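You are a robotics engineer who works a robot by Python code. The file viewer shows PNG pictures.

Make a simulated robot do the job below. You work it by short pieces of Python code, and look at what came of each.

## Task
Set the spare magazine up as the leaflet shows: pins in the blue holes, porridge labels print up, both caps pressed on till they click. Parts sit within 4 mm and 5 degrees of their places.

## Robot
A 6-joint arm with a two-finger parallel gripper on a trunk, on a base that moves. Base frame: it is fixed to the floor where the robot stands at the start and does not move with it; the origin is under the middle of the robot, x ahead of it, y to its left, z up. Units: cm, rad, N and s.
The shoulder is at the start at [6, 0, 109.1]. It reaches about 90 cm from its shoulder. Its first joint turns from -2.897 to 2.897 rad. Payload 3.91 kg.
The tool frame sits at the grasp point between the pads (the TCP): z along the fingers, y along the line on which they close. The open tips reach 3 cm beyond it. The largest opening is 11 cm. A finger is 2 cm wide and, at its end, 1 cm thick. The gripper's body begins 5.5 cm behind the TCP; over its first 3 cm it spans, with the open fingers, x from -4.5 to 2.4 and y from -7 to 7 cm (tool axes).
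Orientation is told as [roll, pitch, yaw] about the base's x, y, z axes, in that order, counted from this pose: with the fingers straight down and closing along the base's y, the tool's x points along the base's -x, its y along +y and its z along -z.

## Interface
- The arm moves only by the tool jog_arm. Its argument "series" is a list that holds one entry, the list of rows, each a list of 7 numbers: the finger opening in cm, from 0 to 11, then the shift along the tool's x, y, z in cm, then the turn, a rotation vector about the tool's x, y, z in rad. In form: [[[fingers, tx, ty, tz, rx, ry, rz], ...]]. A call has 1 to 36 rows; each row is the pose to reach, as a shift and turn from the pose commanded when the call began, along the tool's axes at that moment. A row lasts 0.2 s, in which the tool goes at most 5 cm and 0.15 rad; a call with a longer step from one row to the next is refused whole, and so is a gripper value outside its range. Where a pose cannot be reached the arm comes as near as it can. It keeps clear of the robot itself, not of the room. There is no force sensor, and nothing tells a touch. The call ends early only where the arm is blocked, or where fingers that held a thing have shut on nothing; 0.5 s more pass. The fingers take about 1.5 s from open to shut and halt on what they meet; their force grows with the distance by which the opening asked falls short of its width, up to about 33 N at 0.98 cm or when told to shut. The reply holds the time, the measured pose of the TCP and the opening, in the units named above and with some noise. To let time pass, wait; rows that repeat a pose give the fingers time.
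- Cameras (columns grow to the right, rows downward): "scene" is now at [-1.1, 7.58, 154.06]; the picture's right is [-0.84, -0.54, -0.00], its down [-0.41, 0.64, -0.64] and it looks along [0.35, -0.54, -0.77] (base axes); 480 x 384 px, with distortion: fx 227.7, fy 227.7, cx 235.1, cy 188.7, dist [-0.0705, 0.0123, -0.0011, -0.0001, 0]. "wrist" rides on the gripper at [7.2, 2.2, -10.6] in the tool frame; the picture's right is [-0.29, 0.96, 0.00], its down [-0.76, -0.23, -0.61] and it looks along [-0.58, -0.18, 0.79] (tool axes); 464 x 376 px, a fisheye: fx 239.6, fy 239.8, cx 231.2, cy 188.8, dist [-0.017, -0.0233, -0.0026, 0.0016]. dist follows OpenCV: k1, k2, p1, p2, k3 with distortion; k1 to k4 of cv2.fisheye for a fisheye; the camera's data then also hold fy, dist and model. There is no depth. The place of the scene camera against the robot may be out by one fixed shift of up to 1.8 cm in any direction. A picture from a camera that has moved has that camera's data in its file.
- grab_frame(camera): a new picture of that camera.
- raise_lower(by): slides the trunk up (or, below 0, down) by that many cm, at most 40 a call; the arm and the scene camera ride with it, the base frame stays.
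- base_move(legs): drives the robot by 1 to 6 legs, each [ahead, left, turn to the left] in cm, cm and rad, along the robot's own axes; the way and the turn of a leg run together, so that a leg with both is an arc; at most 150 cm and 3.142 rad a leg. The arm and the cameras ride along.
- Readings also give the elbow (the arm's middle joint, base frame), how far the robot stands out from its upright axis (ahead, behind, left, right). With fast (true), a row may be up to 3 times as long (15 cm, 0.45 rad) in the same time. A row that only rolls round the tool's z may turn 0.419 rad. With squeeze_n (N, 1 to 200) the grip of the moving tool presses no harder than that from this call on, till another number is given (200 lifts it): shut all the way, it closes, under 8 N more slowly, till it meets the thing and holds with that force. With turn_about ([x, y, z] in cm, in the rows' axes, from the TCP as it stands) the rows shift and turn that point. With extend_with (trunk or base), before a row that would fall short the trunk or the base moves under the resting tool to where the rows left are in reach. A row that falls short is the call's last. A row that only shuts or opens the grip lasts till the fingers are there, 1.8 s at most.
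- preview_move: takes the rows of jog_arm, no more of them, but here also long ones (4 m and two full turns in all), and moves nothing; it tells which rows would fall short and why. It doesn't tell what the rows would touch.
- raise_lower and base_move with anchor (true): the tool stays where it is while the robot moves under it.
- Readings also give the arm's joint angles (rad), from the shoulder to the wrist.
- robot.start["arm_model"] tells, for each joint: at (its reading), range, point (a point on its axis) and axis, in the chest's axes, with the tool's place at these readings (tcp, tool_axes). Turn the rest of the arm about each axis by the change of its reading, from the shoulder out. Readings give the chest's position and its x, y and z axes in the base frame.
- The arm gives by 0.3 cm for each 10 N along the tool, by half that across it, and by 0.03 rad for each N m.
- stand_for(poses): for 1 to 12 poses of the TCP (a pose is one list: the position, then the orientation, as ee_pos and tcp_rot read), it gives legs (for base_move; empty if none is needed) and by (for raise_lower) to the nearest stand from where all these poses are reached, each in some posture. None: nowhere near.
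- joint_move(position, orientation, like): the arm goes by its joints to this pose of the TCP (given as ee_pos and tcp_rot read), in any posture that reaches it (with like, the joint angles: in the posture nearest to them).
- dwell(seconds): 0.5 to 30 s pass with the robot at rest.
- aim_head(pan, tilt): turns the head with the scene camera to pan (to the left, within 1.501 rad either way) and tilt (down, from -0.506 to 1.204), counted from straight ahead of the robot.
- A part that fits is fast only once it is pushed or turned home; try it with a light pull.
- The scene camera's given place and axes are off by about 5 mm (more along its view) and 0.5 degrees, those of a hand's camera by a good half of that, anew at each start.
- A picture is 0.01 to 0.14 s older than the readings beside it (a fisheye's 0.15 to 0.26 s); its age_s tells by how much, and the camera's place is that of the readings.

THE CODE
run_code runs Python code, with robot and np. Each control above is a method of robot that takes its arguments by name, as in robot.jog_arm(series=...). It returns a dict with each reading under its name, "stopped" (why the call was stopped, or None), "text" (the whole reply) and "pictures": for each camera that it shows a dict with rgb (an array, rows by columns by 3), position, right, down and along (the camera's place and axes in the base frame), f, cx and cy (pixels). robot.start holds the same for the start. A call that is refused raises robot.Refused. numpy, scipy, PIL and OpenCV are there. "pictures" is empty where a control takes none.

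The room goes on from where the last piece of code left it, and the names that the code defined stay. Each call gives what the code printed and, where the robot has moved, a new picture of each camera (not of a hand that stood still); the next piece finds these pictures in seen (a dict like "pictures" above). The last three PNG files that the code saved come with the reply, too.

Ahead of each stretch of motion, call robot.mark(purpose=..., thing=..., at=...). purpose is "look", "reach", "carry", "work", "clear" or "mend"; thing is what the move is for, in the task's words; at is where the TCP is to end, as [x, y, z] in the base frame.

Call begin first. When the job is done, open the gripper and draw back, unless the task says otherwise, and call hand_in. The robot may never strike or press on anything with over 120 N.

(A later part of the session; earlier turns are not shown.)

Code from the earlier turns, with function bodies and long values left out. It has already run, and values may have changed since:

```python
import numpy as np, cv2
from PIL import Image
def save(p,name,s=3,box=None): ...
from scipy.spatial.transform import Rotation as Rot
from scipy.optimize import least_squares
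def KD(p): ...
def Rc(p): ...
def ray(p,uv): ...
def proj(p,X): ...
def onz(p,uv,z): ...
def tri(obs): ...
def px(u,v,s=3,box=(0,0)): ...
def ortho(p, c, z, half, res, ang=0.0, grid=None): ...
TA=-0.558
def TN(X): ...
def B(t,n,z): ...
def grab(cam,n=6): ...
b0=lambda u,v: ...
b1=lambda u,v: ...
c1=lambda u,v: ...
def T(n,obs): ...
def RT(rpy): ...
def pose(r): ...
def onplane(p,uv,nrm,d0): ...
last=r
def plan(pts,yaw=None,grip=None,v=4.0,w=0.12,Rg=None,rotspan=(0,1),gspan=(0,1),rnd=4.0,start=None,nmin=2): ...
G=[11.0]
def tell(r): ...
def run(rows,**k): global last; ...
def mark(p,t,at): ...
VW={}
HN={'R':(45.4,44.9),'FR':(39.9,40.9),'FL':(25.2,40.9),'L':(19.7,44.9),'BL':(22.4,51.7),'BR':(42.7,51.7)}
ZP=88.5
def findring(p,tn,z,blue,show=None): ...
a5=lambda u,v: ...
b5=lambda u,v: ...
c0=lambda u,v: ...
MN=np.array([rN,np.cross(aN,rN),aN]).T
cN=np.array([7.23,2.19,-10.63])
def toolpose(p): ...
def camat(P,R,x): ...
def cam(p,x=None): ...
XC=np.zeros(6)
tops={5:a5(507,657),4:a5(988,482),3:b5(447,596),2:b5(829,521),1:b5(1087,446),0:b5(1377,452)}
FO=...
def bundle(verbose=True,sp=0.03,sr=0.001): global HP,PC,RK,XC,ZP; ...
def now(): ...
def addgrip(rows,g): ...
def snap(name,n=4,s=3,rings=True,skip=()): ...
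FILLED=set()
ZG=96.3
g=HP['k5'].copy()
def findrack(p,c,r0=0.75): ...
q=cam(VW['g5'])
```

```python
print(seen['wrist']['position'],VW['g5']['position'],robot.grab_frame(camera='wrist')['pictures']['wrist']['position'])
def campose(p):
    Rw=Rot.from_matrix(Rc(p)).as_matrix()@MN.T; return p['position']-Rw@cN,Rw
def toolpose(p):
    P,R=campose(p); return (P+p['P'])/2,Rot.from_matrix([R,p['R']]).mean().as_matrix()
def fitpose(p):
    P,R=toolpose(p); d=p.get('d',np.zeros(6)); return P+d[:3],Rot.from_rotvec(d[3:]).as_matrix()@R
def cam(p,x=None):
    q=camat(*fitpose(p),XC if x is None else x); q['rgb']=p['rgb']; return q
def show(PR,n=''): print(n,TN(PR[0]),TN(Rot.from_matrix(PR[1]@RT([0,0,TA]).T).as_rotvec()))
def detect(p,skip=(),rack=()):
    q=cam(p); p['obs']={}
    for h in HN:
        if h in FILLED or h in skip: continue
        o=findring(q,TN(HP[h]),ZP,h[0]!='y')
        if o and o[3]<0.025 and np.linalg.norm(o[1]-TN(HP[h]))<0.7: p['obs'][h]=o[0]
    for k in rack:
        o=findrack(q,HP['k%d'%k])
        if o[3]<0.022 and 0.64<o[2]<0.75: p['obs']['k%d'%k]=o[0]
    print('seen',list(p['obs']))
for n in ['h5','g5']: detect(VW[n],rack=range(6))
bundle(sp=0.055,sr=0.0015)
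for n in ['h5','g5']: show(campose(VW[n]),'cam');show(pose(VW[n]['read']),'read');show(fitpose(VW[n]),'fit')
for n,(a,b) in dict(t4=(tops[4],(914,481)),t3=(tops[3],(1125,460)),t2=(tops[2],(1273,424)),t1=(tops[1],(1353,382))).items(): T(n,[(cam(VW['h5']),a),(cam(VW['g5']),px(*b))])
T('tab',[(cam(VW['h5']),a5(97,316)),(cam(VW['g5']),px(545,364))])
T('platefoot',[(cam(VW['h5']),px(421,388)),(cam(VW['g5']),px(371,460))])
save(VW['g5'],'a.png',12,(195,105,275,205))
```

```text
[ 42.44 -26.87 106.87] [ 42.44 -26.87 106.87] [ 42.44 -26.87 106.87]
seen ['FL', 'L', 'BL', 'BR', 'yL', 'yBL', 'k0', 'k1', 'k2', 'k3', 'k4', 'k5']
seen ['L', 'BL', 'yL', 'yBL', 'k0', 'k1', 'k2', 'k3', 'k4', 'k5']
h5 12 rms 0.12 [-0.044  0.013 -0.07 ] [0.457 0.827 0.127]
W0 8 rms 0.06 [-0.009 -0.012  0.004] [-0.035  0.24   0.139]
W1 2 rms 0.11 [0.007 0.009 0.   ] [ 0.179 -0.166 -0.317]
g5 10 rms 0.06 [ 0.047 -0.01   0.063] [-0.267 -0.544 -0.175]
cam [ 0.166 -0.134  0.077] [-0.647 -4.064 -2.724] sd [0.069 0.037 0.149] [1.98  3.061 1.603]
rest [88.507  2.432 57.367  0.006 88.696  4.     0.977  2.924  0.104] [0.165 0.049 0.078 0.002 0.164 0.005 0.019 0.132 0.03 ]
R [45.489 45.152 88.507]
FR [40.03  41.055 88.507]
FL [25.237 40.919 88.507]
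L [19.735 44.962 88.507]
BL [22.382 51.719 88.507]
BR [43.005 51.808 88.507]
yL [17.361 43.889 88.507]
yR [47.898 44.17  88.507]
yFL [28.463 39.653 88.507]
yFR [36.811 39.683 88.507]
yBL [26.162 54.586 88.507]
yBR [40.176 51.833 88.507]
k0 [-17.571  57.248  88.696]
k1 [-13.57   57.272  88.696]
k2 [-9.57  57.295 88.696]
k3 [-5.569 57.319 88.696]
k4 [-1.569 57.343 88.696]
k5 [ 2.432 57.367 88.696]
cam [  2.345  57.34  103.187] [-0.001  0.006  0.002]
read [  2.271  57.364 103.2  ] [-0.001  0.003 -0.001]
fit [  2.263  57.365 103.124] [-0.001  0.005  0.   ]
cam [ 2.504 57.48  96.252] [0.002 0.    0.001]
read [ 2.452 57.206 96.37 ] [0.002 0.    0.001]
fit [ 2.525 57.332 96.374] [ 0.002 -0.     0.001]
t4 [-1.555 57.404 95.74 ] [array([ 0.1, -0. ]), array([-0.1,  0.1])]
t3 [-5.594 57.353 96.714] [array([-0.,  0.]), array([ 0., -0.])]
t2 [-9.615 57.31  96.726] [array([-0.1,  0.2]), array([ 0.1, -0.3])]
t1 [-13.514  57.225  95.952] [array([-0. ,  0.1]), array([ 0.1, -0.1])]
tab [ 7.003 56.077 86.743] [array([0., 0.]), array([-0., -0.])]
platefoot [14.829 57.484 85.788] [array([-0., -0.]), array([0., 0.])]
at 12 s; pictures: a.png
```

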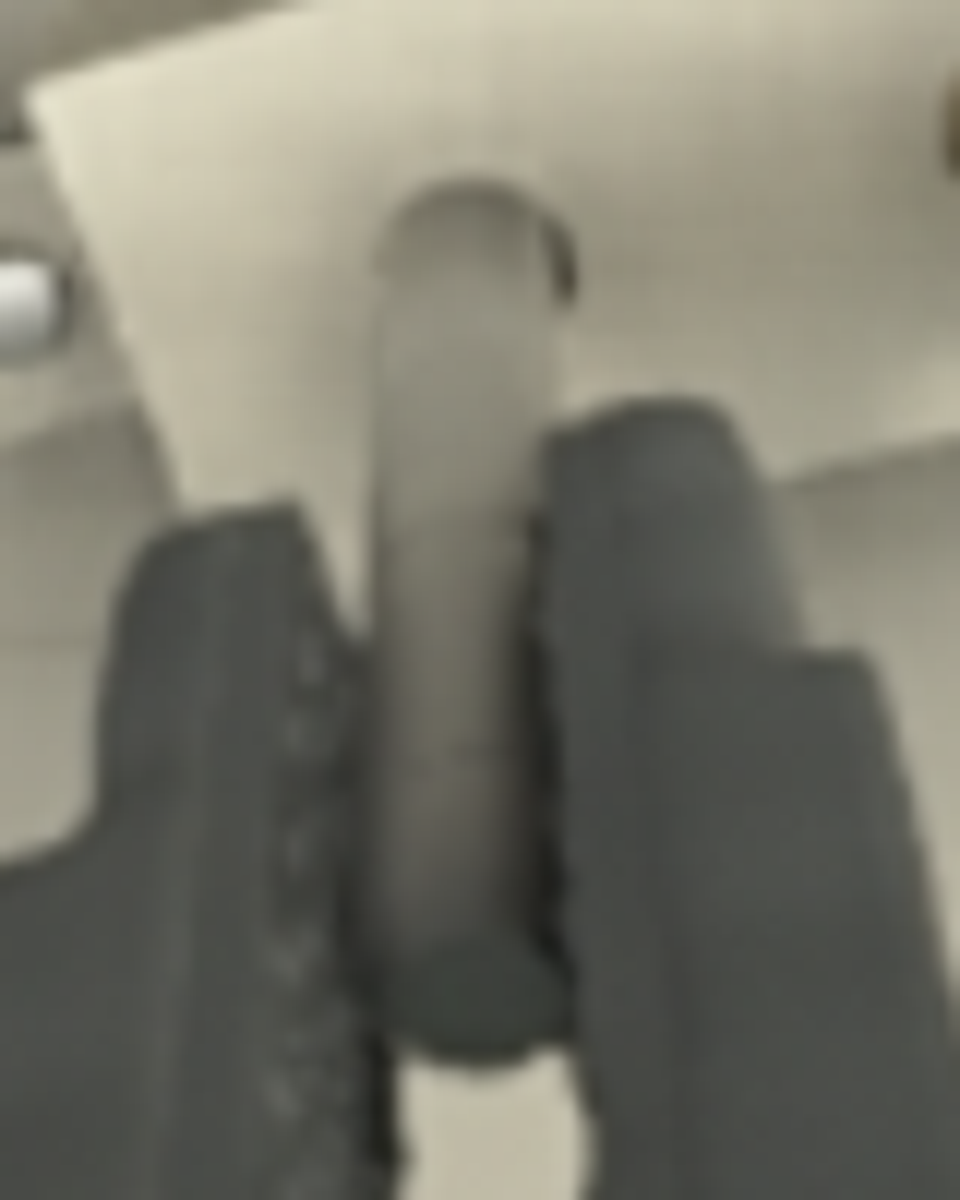

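```python
def bundle(verbose=False,sp=0.055,sr=0.0015):
    global XC,HP,ZP
    vs=[(n,v) for n,v in VW.items() if v.get('obs')]; hs=list(HN)
    x0=np.r_[XC,ZP,2.4,57.4,0,88.6,4.0,1.0,2.9,0.1,np.array([HN[h] for h in hs]).ravel(),np.concatenate([v.get('d',np.zeros(6)) for n,v in vs])]
    o=15+2*len(hs); ct0=(np.zeros(3),np.eye(3)); tp=[toolpose(v) for n,v in vs]
    def pts(x):
        D={h:B(x[15+2*i],x[16+2*i],x[6]) for i,h in enumerate(hs)}
        for k in range(6): D['k%d'%k]=B(x[7]+(k-5)*x[11],x[8]+(k-5)*4*x[9],x[10])
        return D
    def f(x,rep=False):
        D=pts(x); e=[x[:3]/0.25,x[3:6]/0.005,[(x[11]-4)/0.005,(x[13]-2.97)/0.08,(x[12]-1)/0.1,x[14]/0.2],(x[15:o]-x0[15:o])/3]
        ct=camat(*ct0,x[:6])
        e.append((proj(ct,[[s*x[12],y+np.sign(y)*x[14],x[13]] for uv,s,y in FO])-np.array([u[0] for u in FO])).ravel()/0.6)
        for i,(n,v) in enumerate(vs):
            d=x[o+6*i:o+6*i+6]; P,R=tp[i]; q=camat(P+d[:3],Rot.from_rotvec(d[3:]).as_matrix()@R,x[:6])
            ks=[k for k in v['obs'] if k in D]; ee=proj(q,np.array([D[k] for k in ks]))-np.array([v['obs'][k] for k in ks])
            e+=[ee.ravel()/0.2,d[:3]/sp,d[3:]/sr]
            if rep:
                v['d']=d
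                if verbose or i>=len(vs)-2: print(n,len(ks),'rms %.2f'%np.sqrt((ee**2).mean()),TN(d[:3]),TN(d[3:])*1000)
        return np.concatenate(e)
    q=least_squares(f,x0,loss='soft_l1',f_scale=2,x_scale='jac',ftol=1e-5); x=q.x; f(x,True)
    XC=x[:6]; HP=pts(x); ZP=x[6]
    print('cam',x[:3],x[3:6]*1000,'rest',x[6:15])
    if verbose:
        for k,v in HP.items(): print(k,TN(v))
def snap(name,n=4,s=3,skip=(),rack=(),det=True):
    p=grab('wrist',n); p['read']=last; p['P'],p['R']=pose(last); VW[name]=p; p['obs']={}
    if det:
        detect(p,skip,rack)
        if p['obs']: bundle()
    show(campose(p),'cam ');show(pose(last),'read');show(fitpose(p),'fit ')
    save(p,'w.png',s); return p
bundle()
st=fitpose(VW['g5']); h=HP['BR'].copy(); h[2]=99.8
mark('carry','first steel pin to the back right blue hole',HP['BR']+[0,0,7.8])
run(plan([st[0]+[0,0,7.5],h+[0,0,4],h],yaw=TA,rnd=[4,3.5],v=3.5,start=st))
p=snap('hBR')
```

```text
W1 2 rms 0.11 [0.007 0.01  0.   ] [ 0.182 -0.199 -0.289]
g5 10 rms 0.06 [ 0.049 -0.009  0.064] [-0.261 -0.561 -0.171]
cam [ 0.176 -0.137  0.113] [-0.74  -4.699 -2.898] rest [88.486  2.432 57.37   0.006 88.664  4.001  0.977  2.959  0.104]
TN [42.974 51.813 99.84 ] rot [-0.003  0.     0.   ] grip 1.09 stop None q [0.391, 0.548, 0.0, 1.616, -0.003, 0.976, -0.389] trunk [-53.1, 5.9] t 17.1
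seen ['R', 'L', 'BL', 'BR', 'yR', 'yBL', 'yBR']
g5 10 rms 0.06 [ 0.025 -0.009  0.068] [-0.51  -0.716  0.174]
hBR 7 rms 0.05 [ 0.071 -0.082 -0.004] [-0.807 -0.337  0.004]
cam [ 0.193 -0.184  0.145] [-2.634 -6.659 -4.802] rest [88.558  2.408 57.381  0.008 88.671  4.     0.977  2.957  0.097]
cam  [42.931 51.908 99.886] [ 0.003 -0.007  0.002]
read [42.974 51.813 99.84 ] [ 0.    -0.003  0.   ]
fit  [43.023 51.779 99.859] [ 0.001 -0.005  0.001]
at 17 s; pictures: scene, wrist, w.png
```

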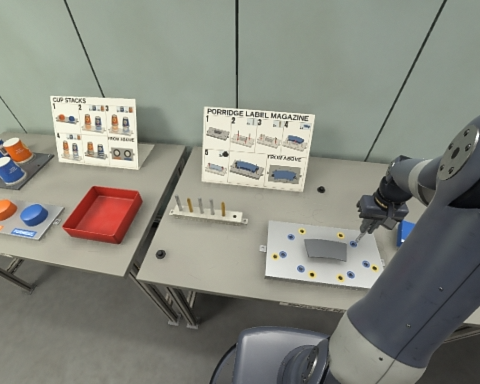

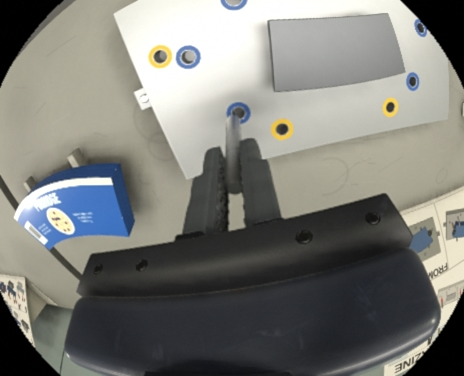

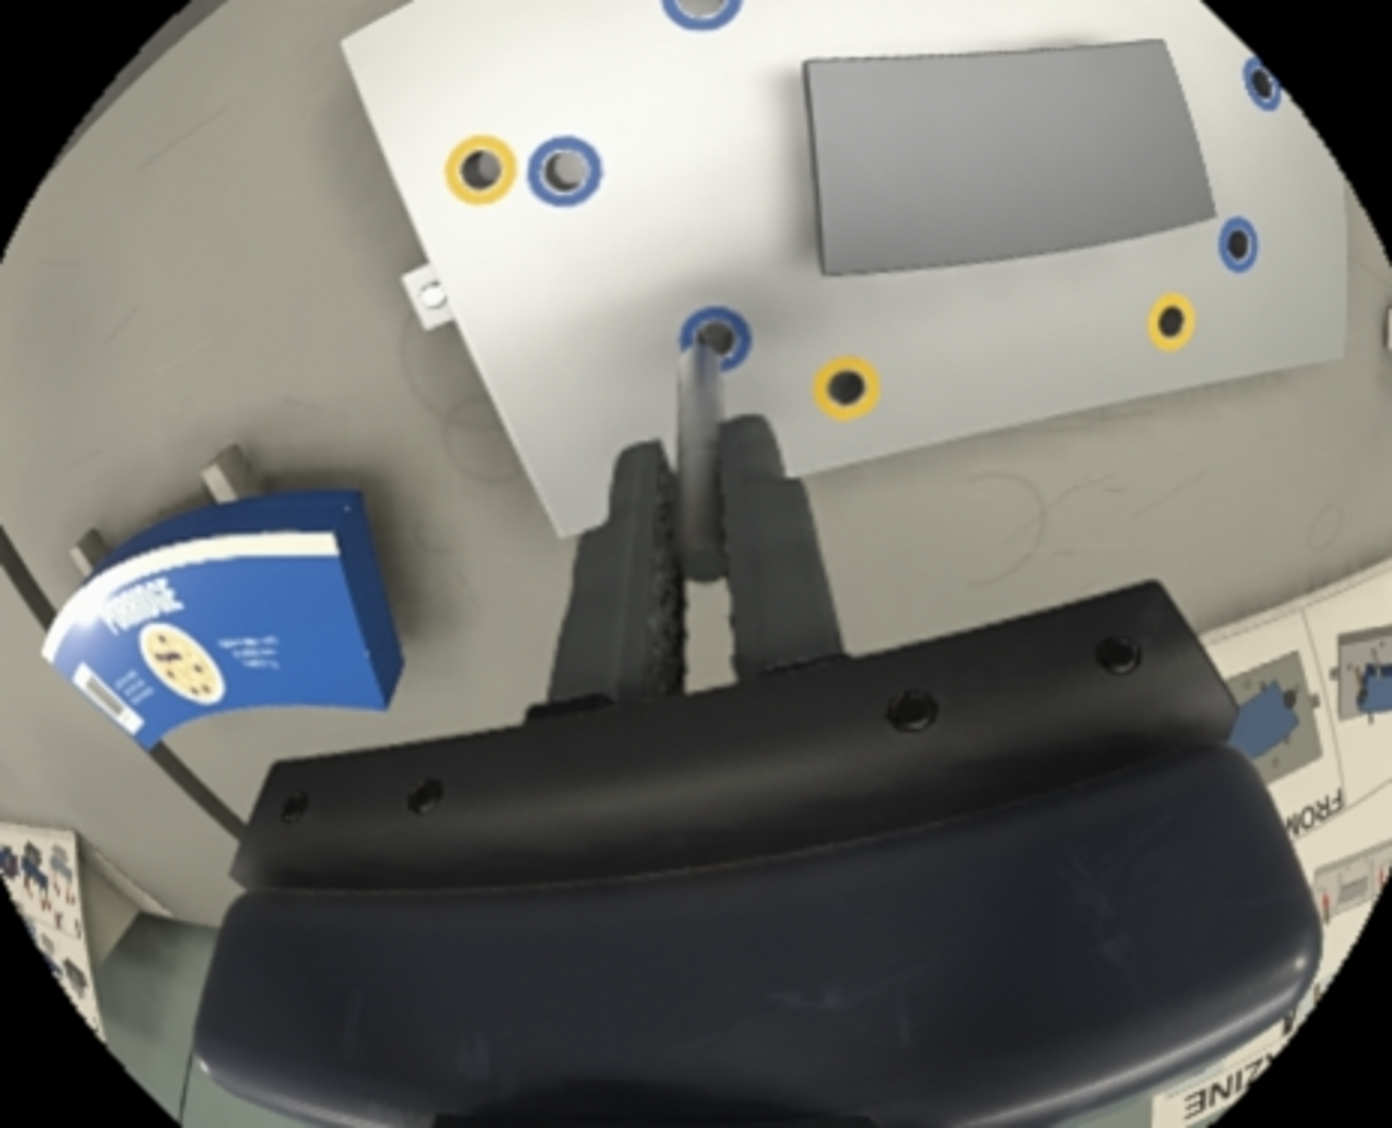

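```python
def overlay(p,box,s,curves,name='a.png'):
    im=np.array(Image.fromarray(p['rgb'][box[1]:box[3],box[0]:box[2]]).resize(((box[2]-box[0])*s,(box[3]-box[1])*s),Image.BICUBIC))
    for X,col in curves:
        uv=(proj(p,X)-box[:2]+.5)*s-.5
        for u in np.atleast_2d(uv):
            if abs(u).max()<1e4: cv2.circle(im,(int(round(u[0])),int(round(u[1]))),1,col,-1)
    Image.fromarray(im).save(name)
def circ(c,r,R=np.eye(3),n=40):
    a=np.linspace(0,2*np.pi,n,endpoint=False); return np.array(c)+r*np.c_[np.cos(a),np.sin(a),0*a]@R.T
for k,v in HP.items(): print(k,TN(v))
Pg,Rg=fitpose(VW['g5']); print('rack hole in tool',Rg.T@(HP['k5']-Pg))
p=VW['hBR']; q=cam(p); P,R=fitpose(p); print('hole in tool',R.T@(HP['BR']-P))
overlay(q,(200,90,275,200),12,[(circ(P+R@[0,0,z],rr,R),(255,0,0)) for z,rr in [(-0.35,0.42),(0.2,0.6),(5,0.6),(7.7,.6),(9.2,0.6),(9.7,0.42)]]+[(circ(HP['BR'],rr),(0,255,0)) for rr in (0.65,1.13)])
save(ortho(q,B(45,48,0),ZP,(6,6),0.012,TA)[0],'b.png',1)
```

```text
R [45.271 45.265 88.558]
FR [39.84  41.151 88.558]
FL [25.064 41.039 88.558]
L [19.581 45.066 88.558]
BL [22.199 51.783 88.558]
BR [42.565 51.933 88.558]
yL [17.229 43.999 88.558]
yR [47.65  44.246 88.558]
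yFL [28.305 39.745 88.558]
yFR [36.635 39.779 88.558]
yBL [25.921 54.629 88.558]
yBR [38.826 54.728 88.558]
k0 [-17.594  57.228  88.671]
k1 [-13.594  57.259  88.671]
k2 [-9.594 57.289 88.671]
k3 [-5.593 57.32  88.671]
k4 [-1.593 57.35  88.671]
k5 [ 2.408 57.381 88.671]
rack hole in tool [-0.037  0.1    7.708]
hole in tool [-0.147  0.517 11.299]
at 17 s; pictures: a.png, b.png
```

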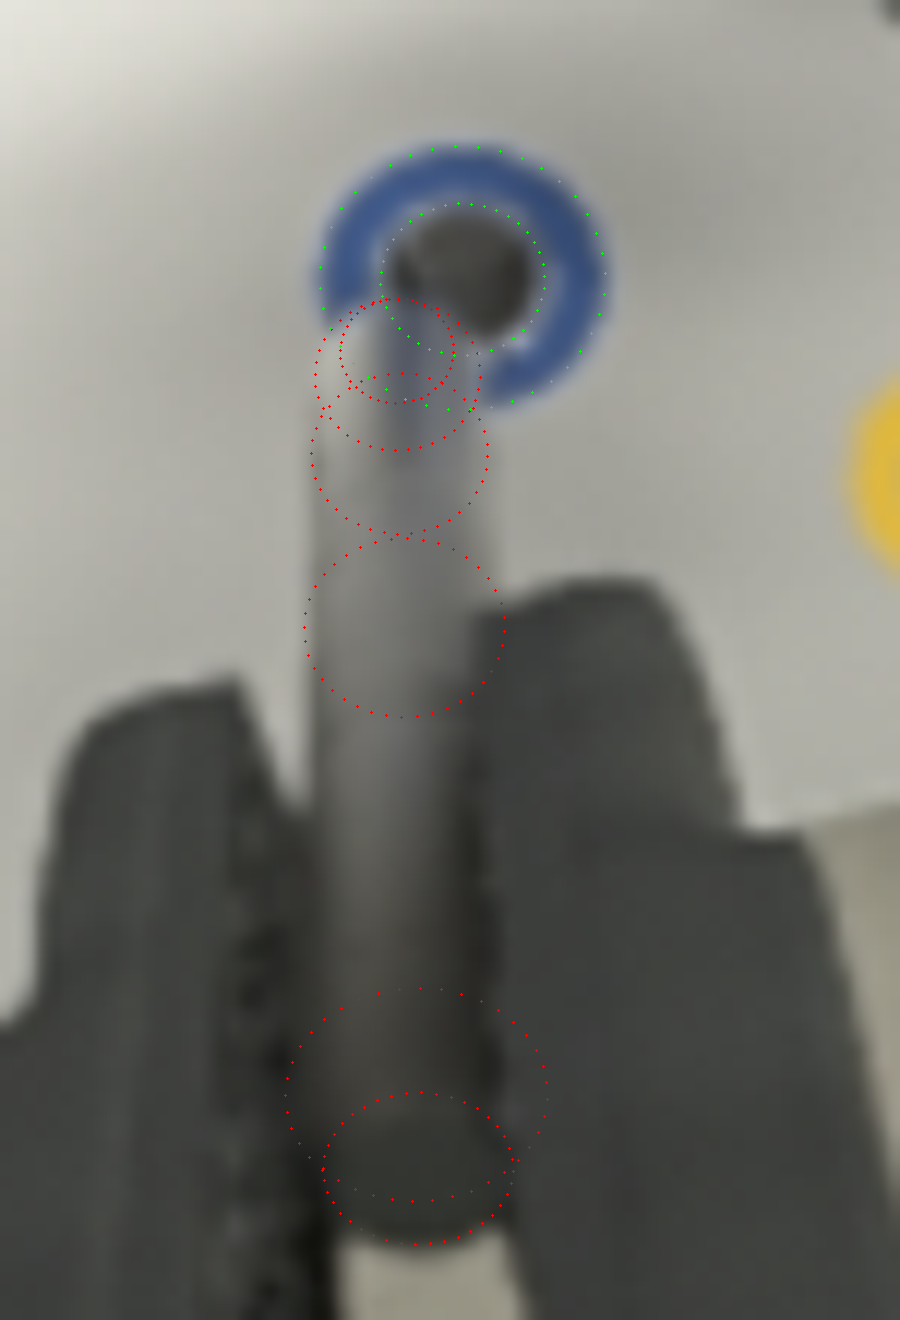

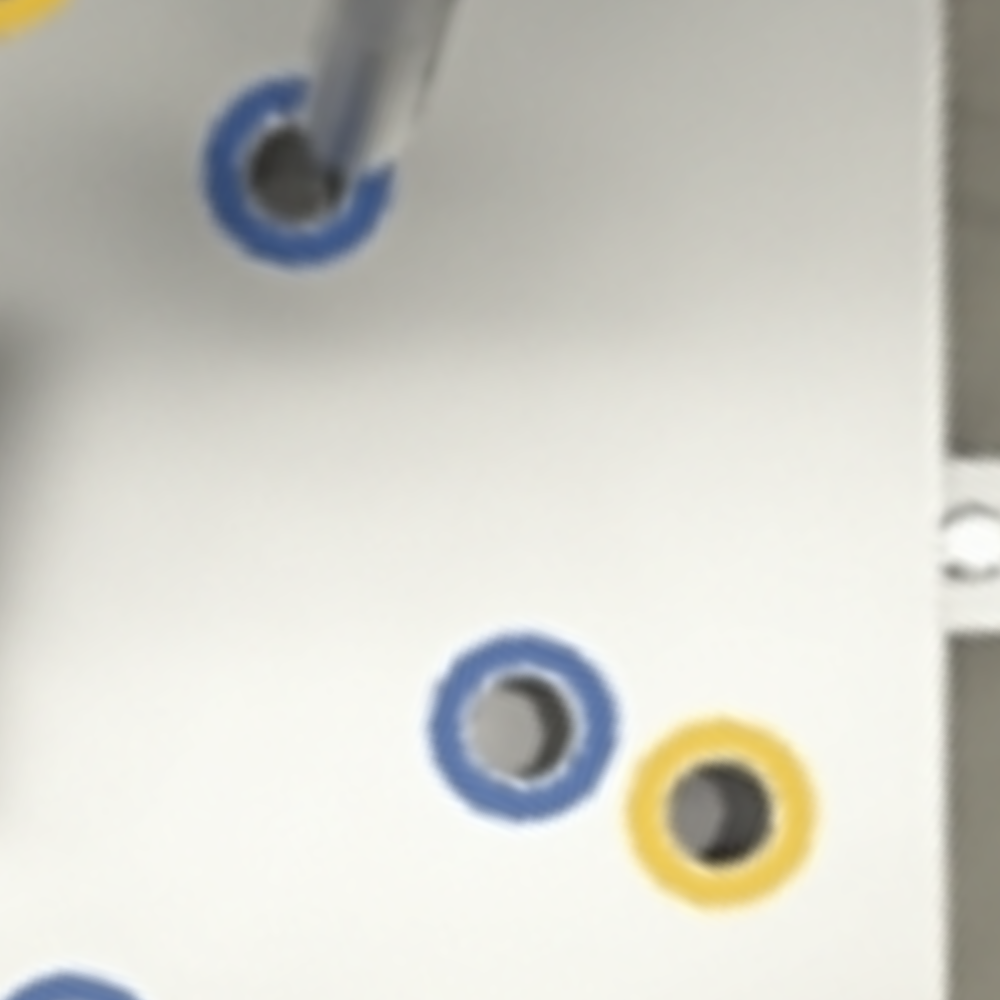

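```python
st=fitpose(VW['hBR']); h=HP['BR']+B(0.02,0,0)
run(plan([h+[0,0,10.5],h+[0,0,8.9]],yaw=TA,rnd=0.3,v=0.55,rotspan=(0,0.4),start=st))
p=snap('iBR')
q=cam(p); P,R=fitpose(p); print('hole in tool',R.T@(HP['BR']-P),TN(h))
save(p,'a.png',10,(195,105,275,205))
```

```text
TN [42.698 51.877 97.53 ] rot [-0.003  0.008 -0.003] grip 1.09 stop None q [0.379, 0.593, 0.0, 1.634, -0.007, 0.918, -0.374] trunk [-53.1, 5.9] t 18.8
seen ['R', 'BL', 'BR', 'yR', 'yBL', 'yBR']
hBR 7 rms 0.08 [ 0.138 -0.127  0.003] [-0.824  0.263 -0.404]
iBR 6 rms 0.08 [-0.058  0.03  -0.025] [ 0.296 -0.861  0.823]
cam [ 0.185 -0.171  0.138] [-2.169 -6.046 -4.226] rest [88.553  2.419 57.375  0.007 88.672  4.     0.976  2.957  0.098]
cam  [42.6   51.981 97.513] [-0.005 -0.003  0.001]
read [42.698 51.877 97.53 ] [-0.008 -0.003 -0.003]
fit  [42.591 51.959 97.497] [-0.006 -0.004 -0.   ]
hole in tool [ 0.024 -0.012  8.944] [42.585 51.933 88.558]
at 19 s; pictures: scene, wrist, w.png, a.png
```

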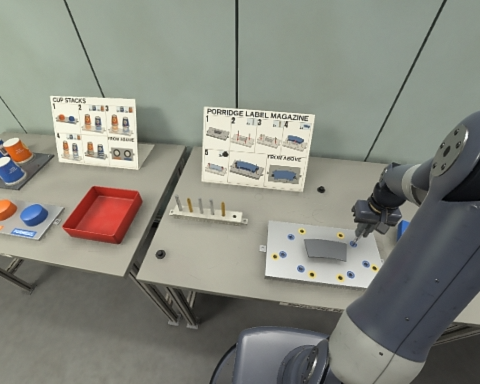

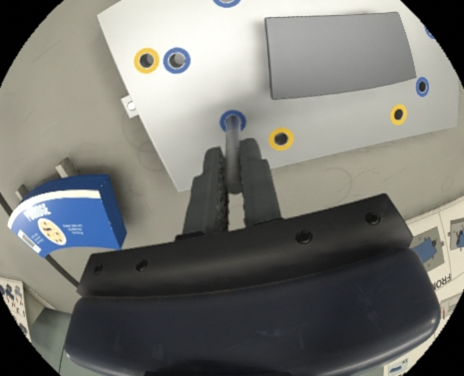

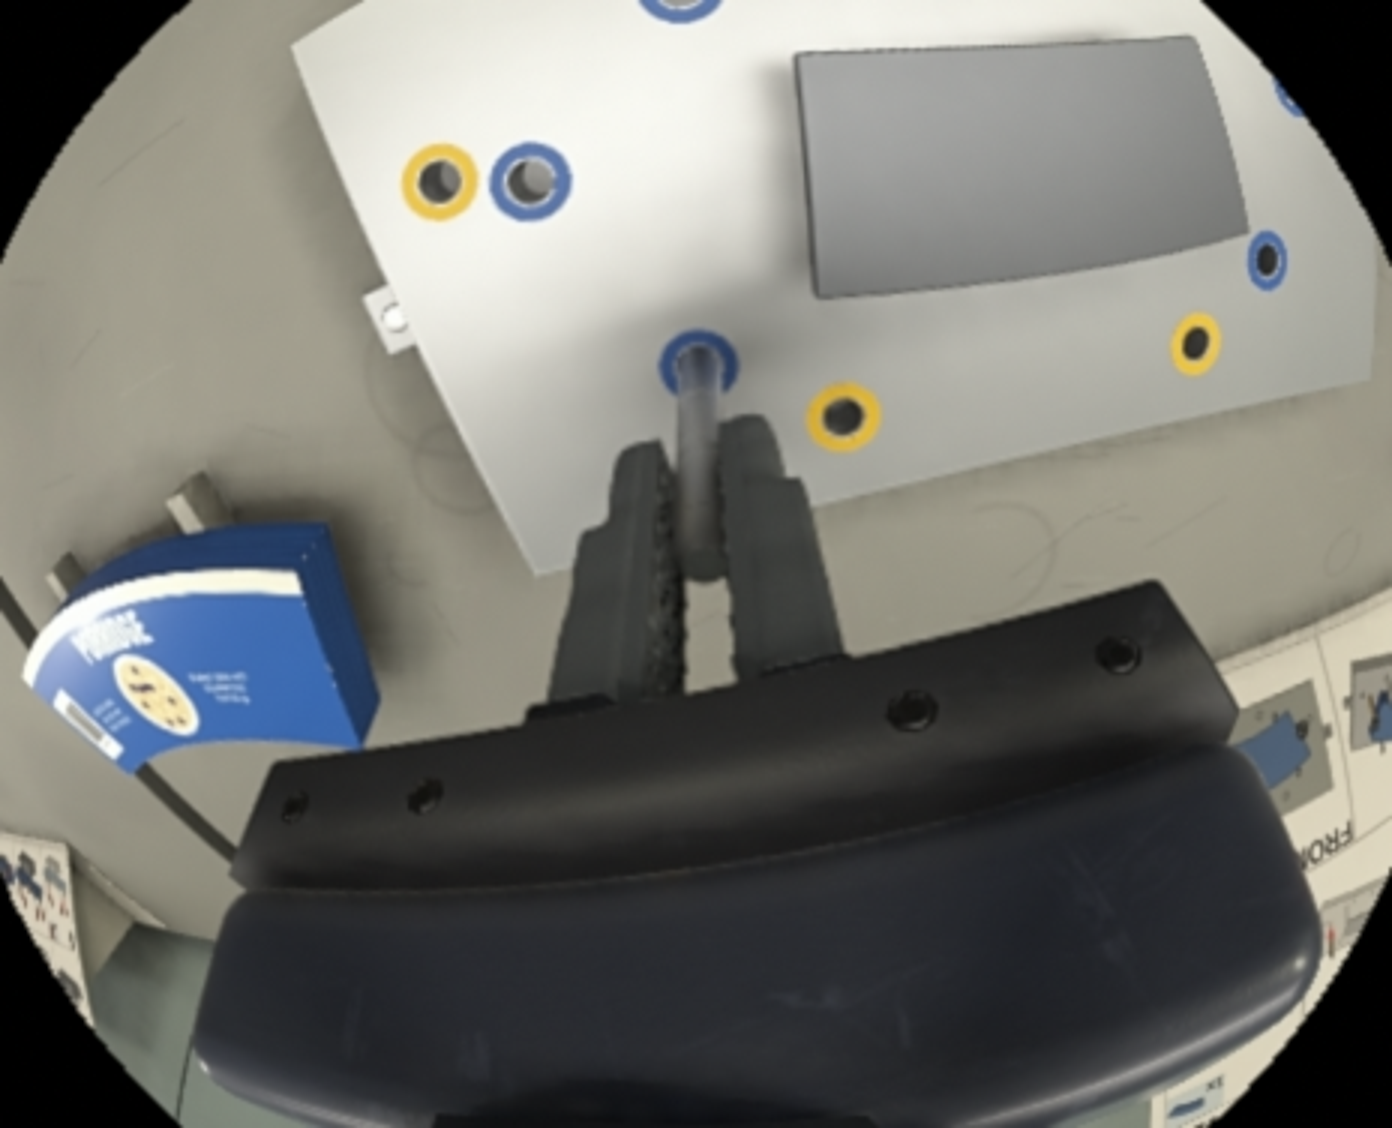

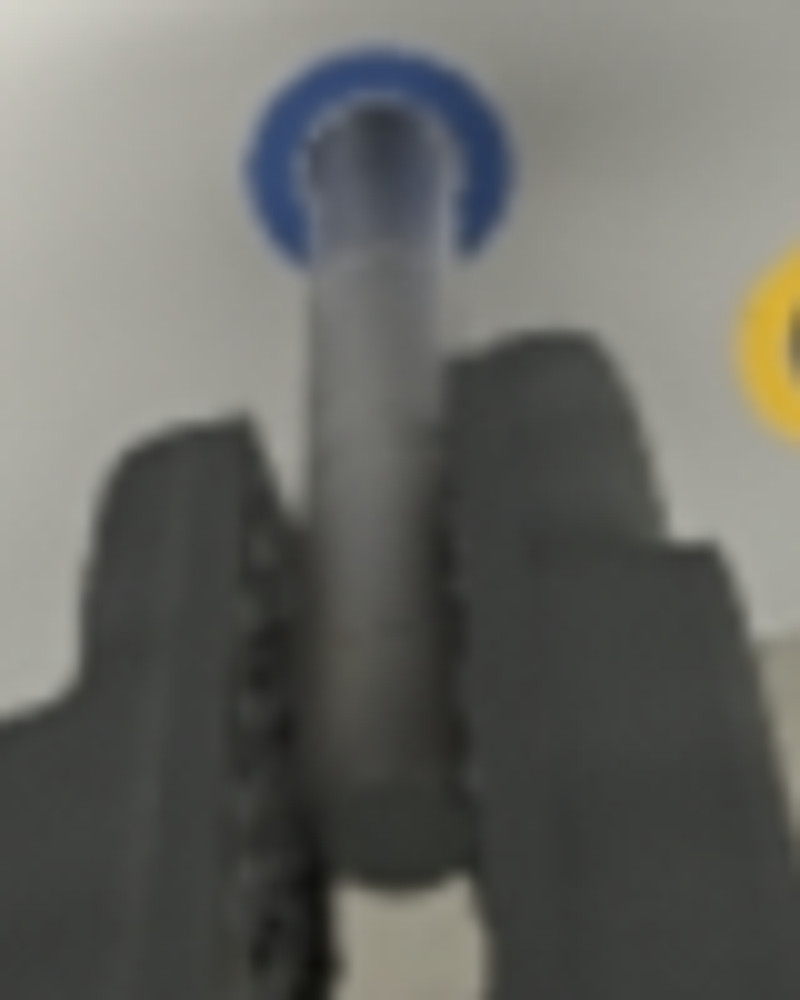

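```python
st=fitpose(VW['iBR'])
mark('work','press the first steel pin home',HP['BR']+[0,0,7.7])
run(plan([st[0]+[0,0,-1.75]],v=0.6,start=st))
p=snap('dBR')
P,R=fitpose(p); print('hole in tool',R.T@(HP['BR']-P))
save(p,'a.png',10,(195,105,275,205))
```

```text
TN [42.628 51.857 96.11 ] rot [-0.004  0.003  0.   ] grip 1.09 stop None q [0.379, 0.621, 0.0, 1.644, -0.005, 0.88, -0.375] trunk [-53.1, 5.9] t 19.8
seen ['R', 'BL', 'BR', 'yR', 'yBL', 'yBR']
iBR 6 rms 0.08 [-0.04   0.026 -0.008] [ 0.306 -0.839  0.947]
dBR 6 rms 0.03 [-0.034  0.003 -0.053] [ 0.003 -0.108 -0.372]
cam [ 0.185 -0.166  0.136] [-1.935 -5.929 -4.088] rest [88.561  2.426 57.374  0.007 88.674  4.     0.976  2.957  0.099]
cam  [42.63  51.935 96.23 ] [-0.002 -0.003  0.002]
read [42.628 51.857 96.11 ] [-0.003 -0.004  0.   ]
fit  [42.595 51.899 96.117] [-0.003 -0.004  0.   ]
hole in tool [-0.    -0.036  7.556]
at 20 s; pictures: scene, wrist, w.png, a.png
```

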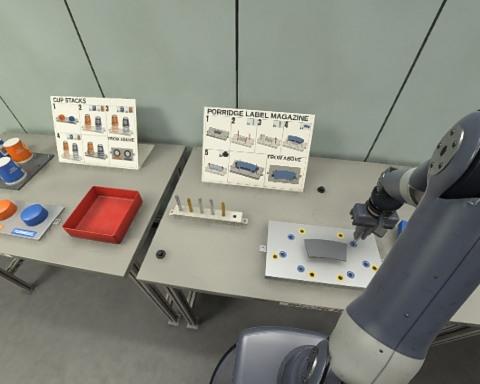

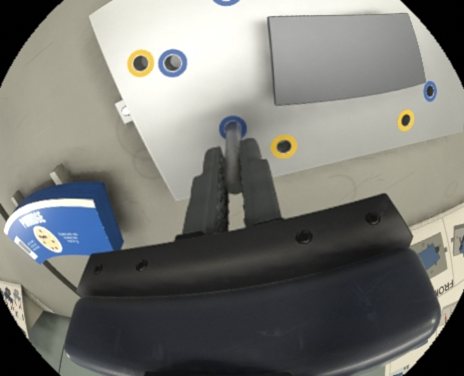

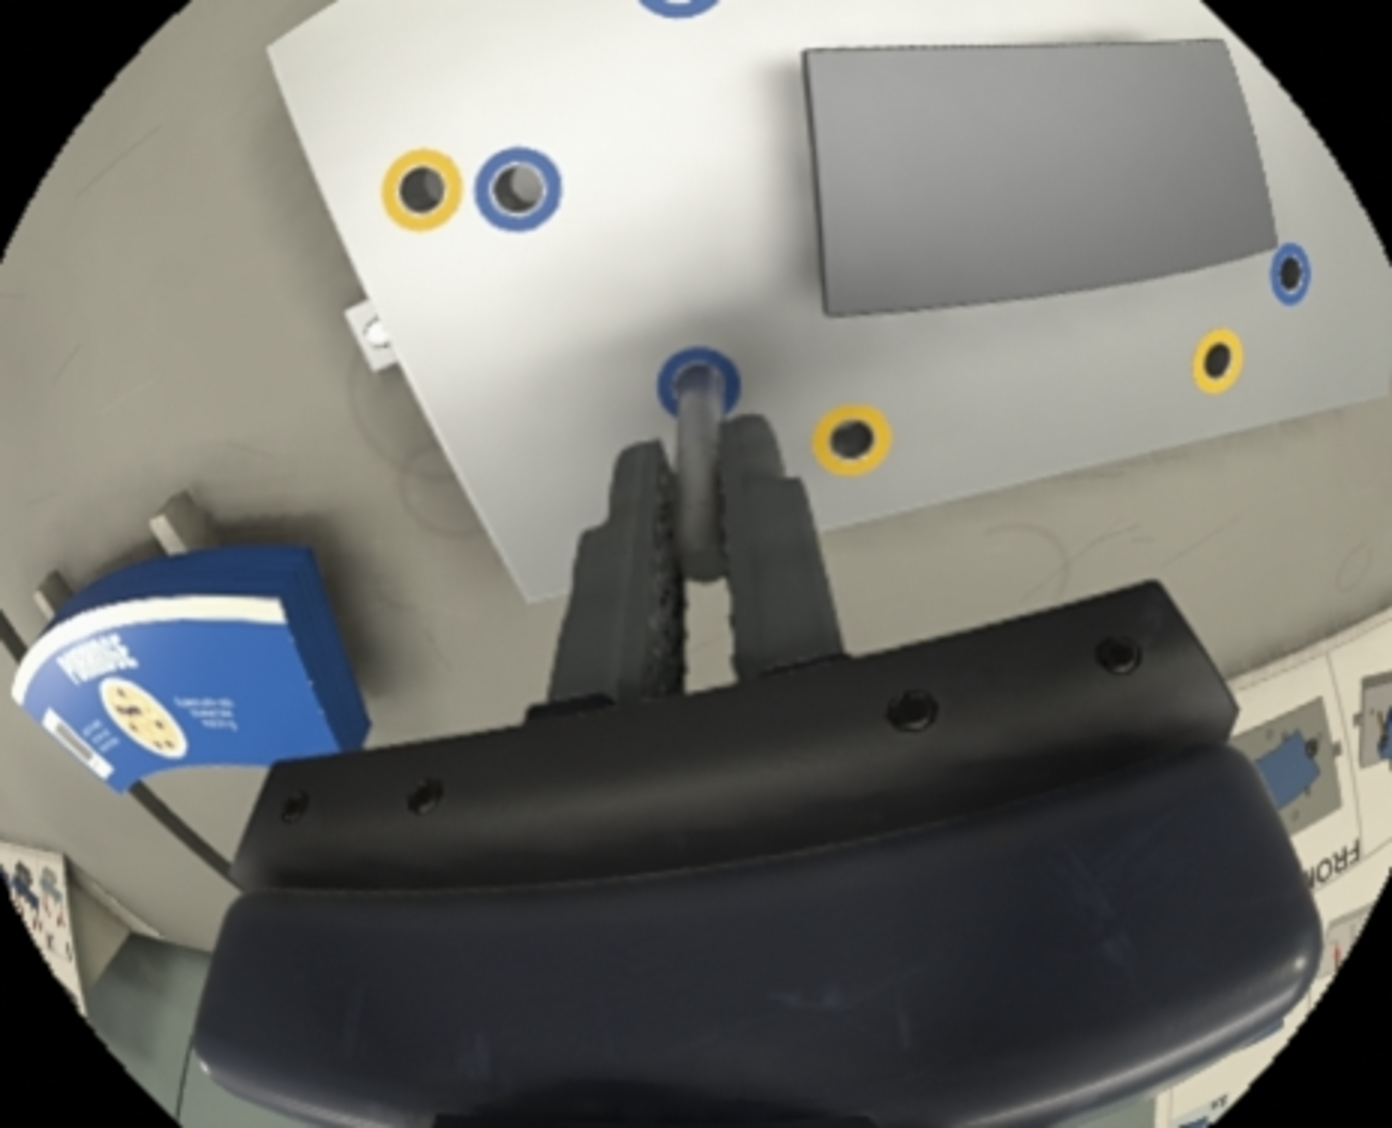

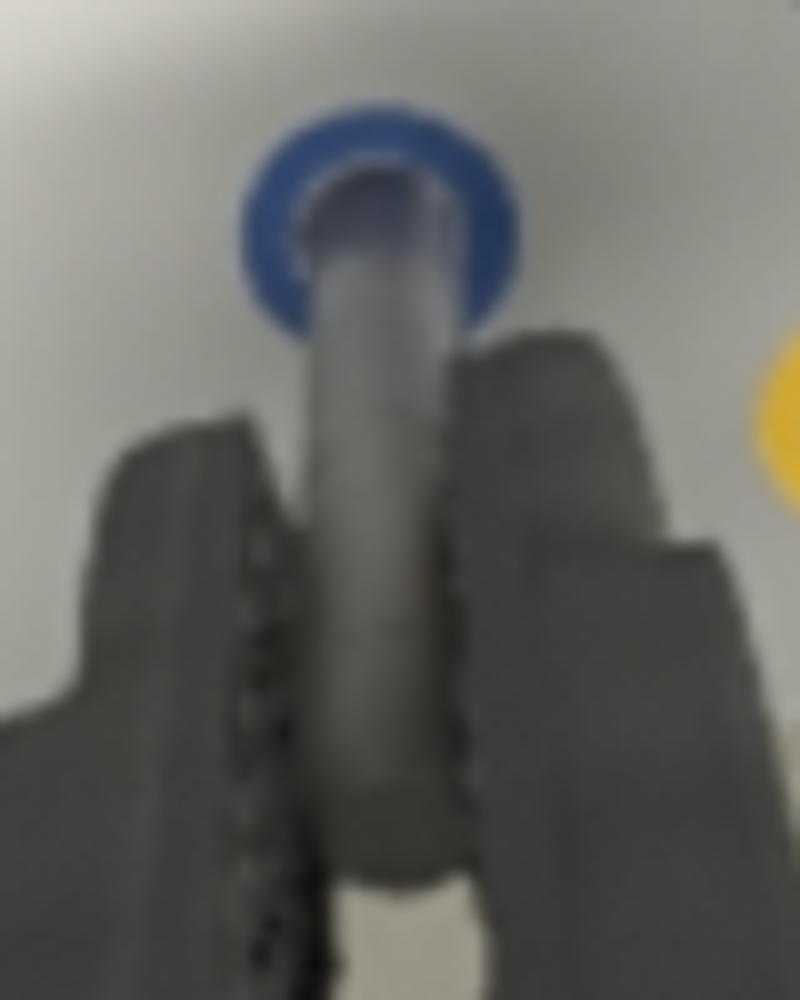

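```python
def go(pts,start,pre=None,post=None,sq=None,**k):
    global CMD
    if pre is not None: G[0]=pre
    rows=plan(pts,start=start,**k)
    if pre is not None: rows=[[float(pre),0,0,0,0,0,0]]+rows
    if post is not None: rows=addgrip(rows,post)
    P,R=start; CMD=(P+R@rows[-1][1:4],R@Rot.from_rotvec(rows[-1][4:]).as_matrix())
    print('rows',len(rows)); r=run(rows,**({} if sq is None else dict(squeeze_n=sq))); show(CMD,'cmd '); return r
def Z(p,z): return np.array([p[0],p[1],z])
FILLED.add('BR')
CMD=(Z(fitpose(VW['dBR'])[0],95.72),RT([0,0,TA]))
def fetch(k,name,zg=96.3,rack=()):
    g=Z(HP['k%d'%k],zg); mark('reach',name,g)
    go([Z(CMD[0],104),Z(g,104),g],CMD,pre=2.8,post=0,yaw=TA,rnd=3.3,v=3.5)
    p=snap('g%d'%k,rack=rack); P,R=fitpose(p); print('rack hole in tool',R.T@(HP['k%d'%k]-P))
fetch(3,'second steel pin',rack=range(6))
```

```text
rows 26
TN [-5.781 57.572 96.37 ] rot [ 0.001  0.005 -0.002] grip 1.09 stop None q [-0.62, 0.894, 0.0, 1.126, 0.003, 1.122, 0.618] trunk [-53.1, 5.9] t 26.8
cmd  [-5.575 57.317 96.3  ] [0. 0. 0.]
seen ['BL', 'k0', 'k1', 'k2', 'k4']
dBR 6 rms 0.03 [-0.035  0.004 -0.055] [ 0.013 -0.112 -0.414]
g3 5 rms 0.11 [ 0.029 -0.035 -0.005] [-0.146  0.067  0.619]
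cam [ 0.183 -0.167  0.138] [-2.057 -5.934 -3.896] rest [88.553  2.411 57.397  0.006 88.67   4.001  0.976  2.957  0.098]
cam  [-5.595 57.504 96.422] [-0.001 -0.     0.002]
read [-5.781 57.572 96.37 ] [-0.005  0.001 -0.002]
fit  [-5.659 57.503 96.391] [-0.003  0.     0.001]
rack hole in tool [ 0.133 -0.071  7.722]
at 27 s; pictures: scene, wrist, w.png
```

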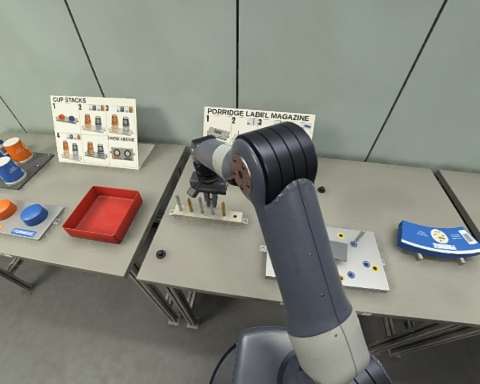

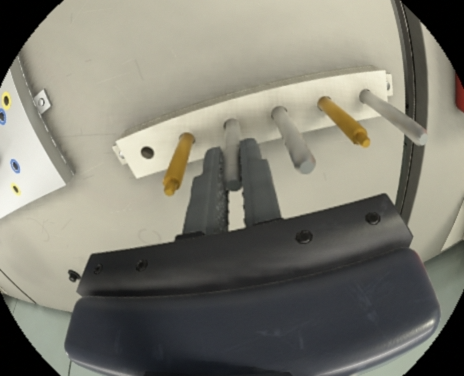

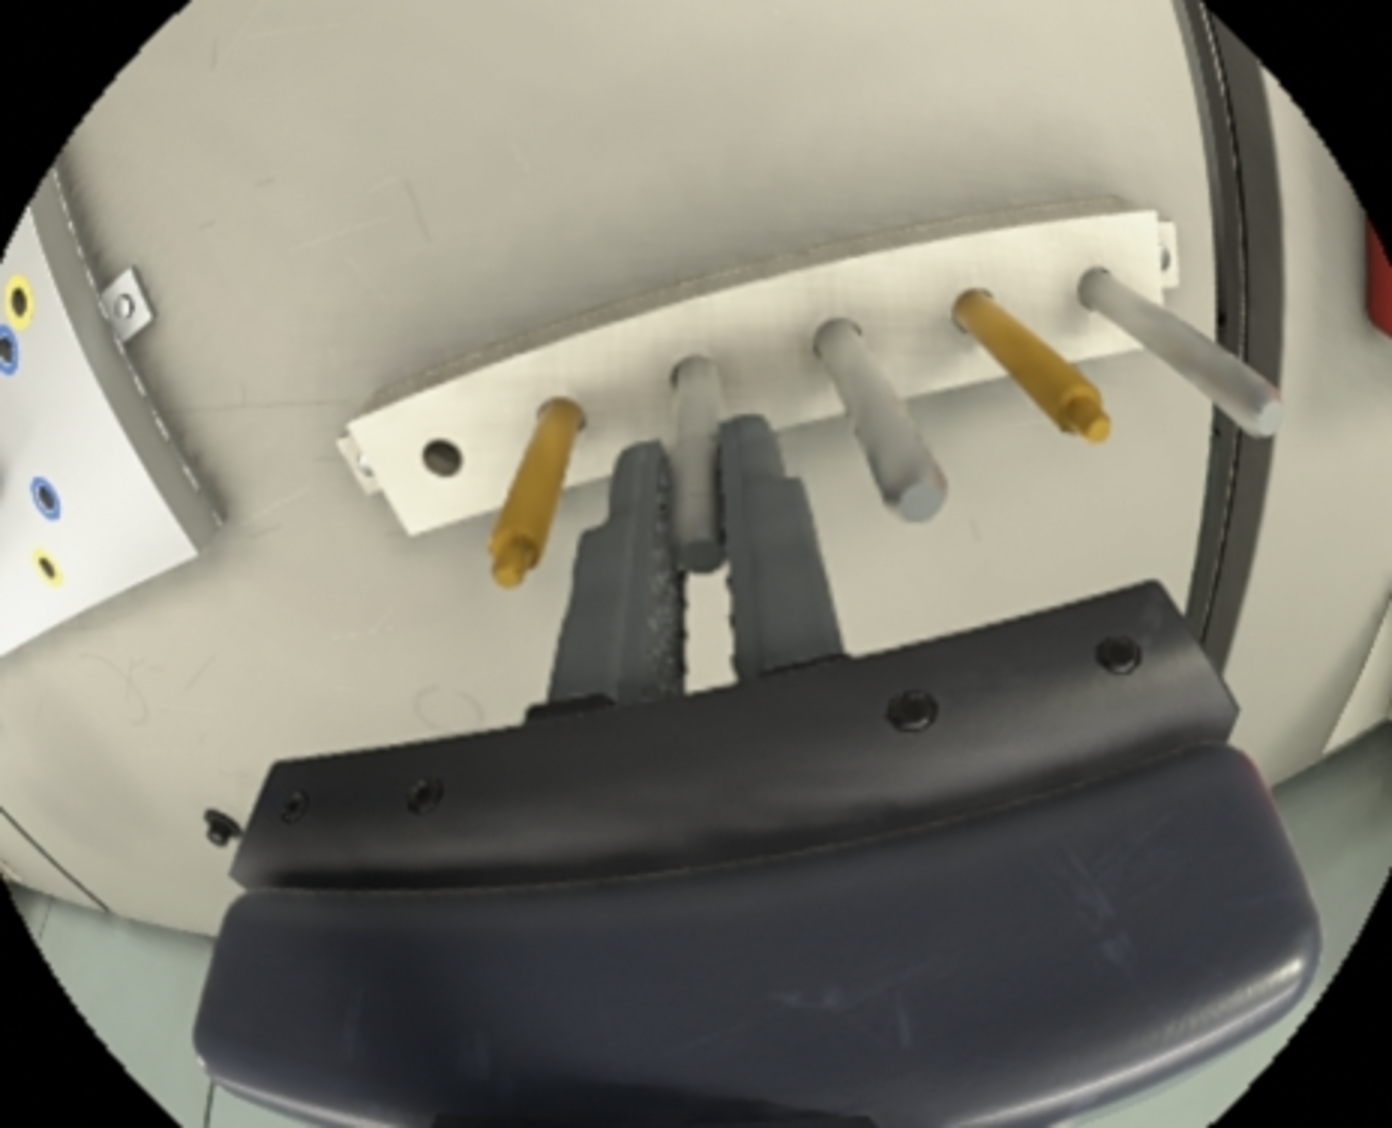

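```python
def carry(k,hn,name,zvia=105,skip=(),L=9.7):
    P,R=fitpose(VW['g%d'%k]); off=R.T@(HP['k%d'%k]-P); off=np.array([off[0],0,0])
    h=HP[hn]-RT([0,0,TA])@off
    mark('carry',name,h+[0,0,L-2.1])
    go([Z(P,109),Z(h,zvia),h+[0,0,L+1.1]],(P,CMD[1]),yaw=TA,rnd=[3,3.5],v=3.5)
    p=snap('h'+hn,skip=skip); q=cam(p); P,R=fitpose(p); print('off',off,'hole in tool',R.T@(HP[hn]-P))
    overlay(q,(200,90,275,200),10,[(circ(P+R@(off+[0,0,z]),rr,R),(255,0,0)) for z,rr in [(L-10.05,0.42),(5,0.6),(L-.5,0.6),(L,0.42)]]+[(circ(HP[hn],rr),(0,255,0)) for rr in (1.13,)])
    return off
off=carry(3,'FR','second steel pin to the front right blue hole')
```

```text
rows 25
TN [39.907 41.07  99.37 ] rot [ 0.003  0.005 -0.002] grip 1.09 stop None q [0.433, 0.321, 0.0, 1.981, 0.002, 0.843, -0.435] trunk [-53.1, 5.9] t 32.3
cmd  [39.891 41.241 99.353] [0. 0. 0.]
seen ['R', 'FR', 'FL', 'L', 'BL', 'yL', 'yR', 'yFL', 'yFR']
g3 5 rms 0.11 [ 0.026 -0.036 -0.015] [-0.125  0.209  0.56 ]
hFR 9 rms 0.06 [-0.011  0.06  -0.008] [ 0.366 -1.165  0.73 ]
cam [ 0.183 -0.158  0.14 ] [-1.567 -6.006 -3.713] rest [88.546  2.41  57.397  0.006 88.657  4.001  0.976  2.957  0.098]
cam  [39.913 41.063 99.309] [-0.001  0.003  0.002]
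read [39.907 41.07  99.37 ] [-0.005  0.003 -0.002]
fit  [39.899 41.127 99.331] [-0.002  0.002  0.001]
off [0.133 0.    0.   ] hole in tool [-0.004 -0.038 10.785]
at 32 s; pictures: scene, wrist, w.png, a.png
```

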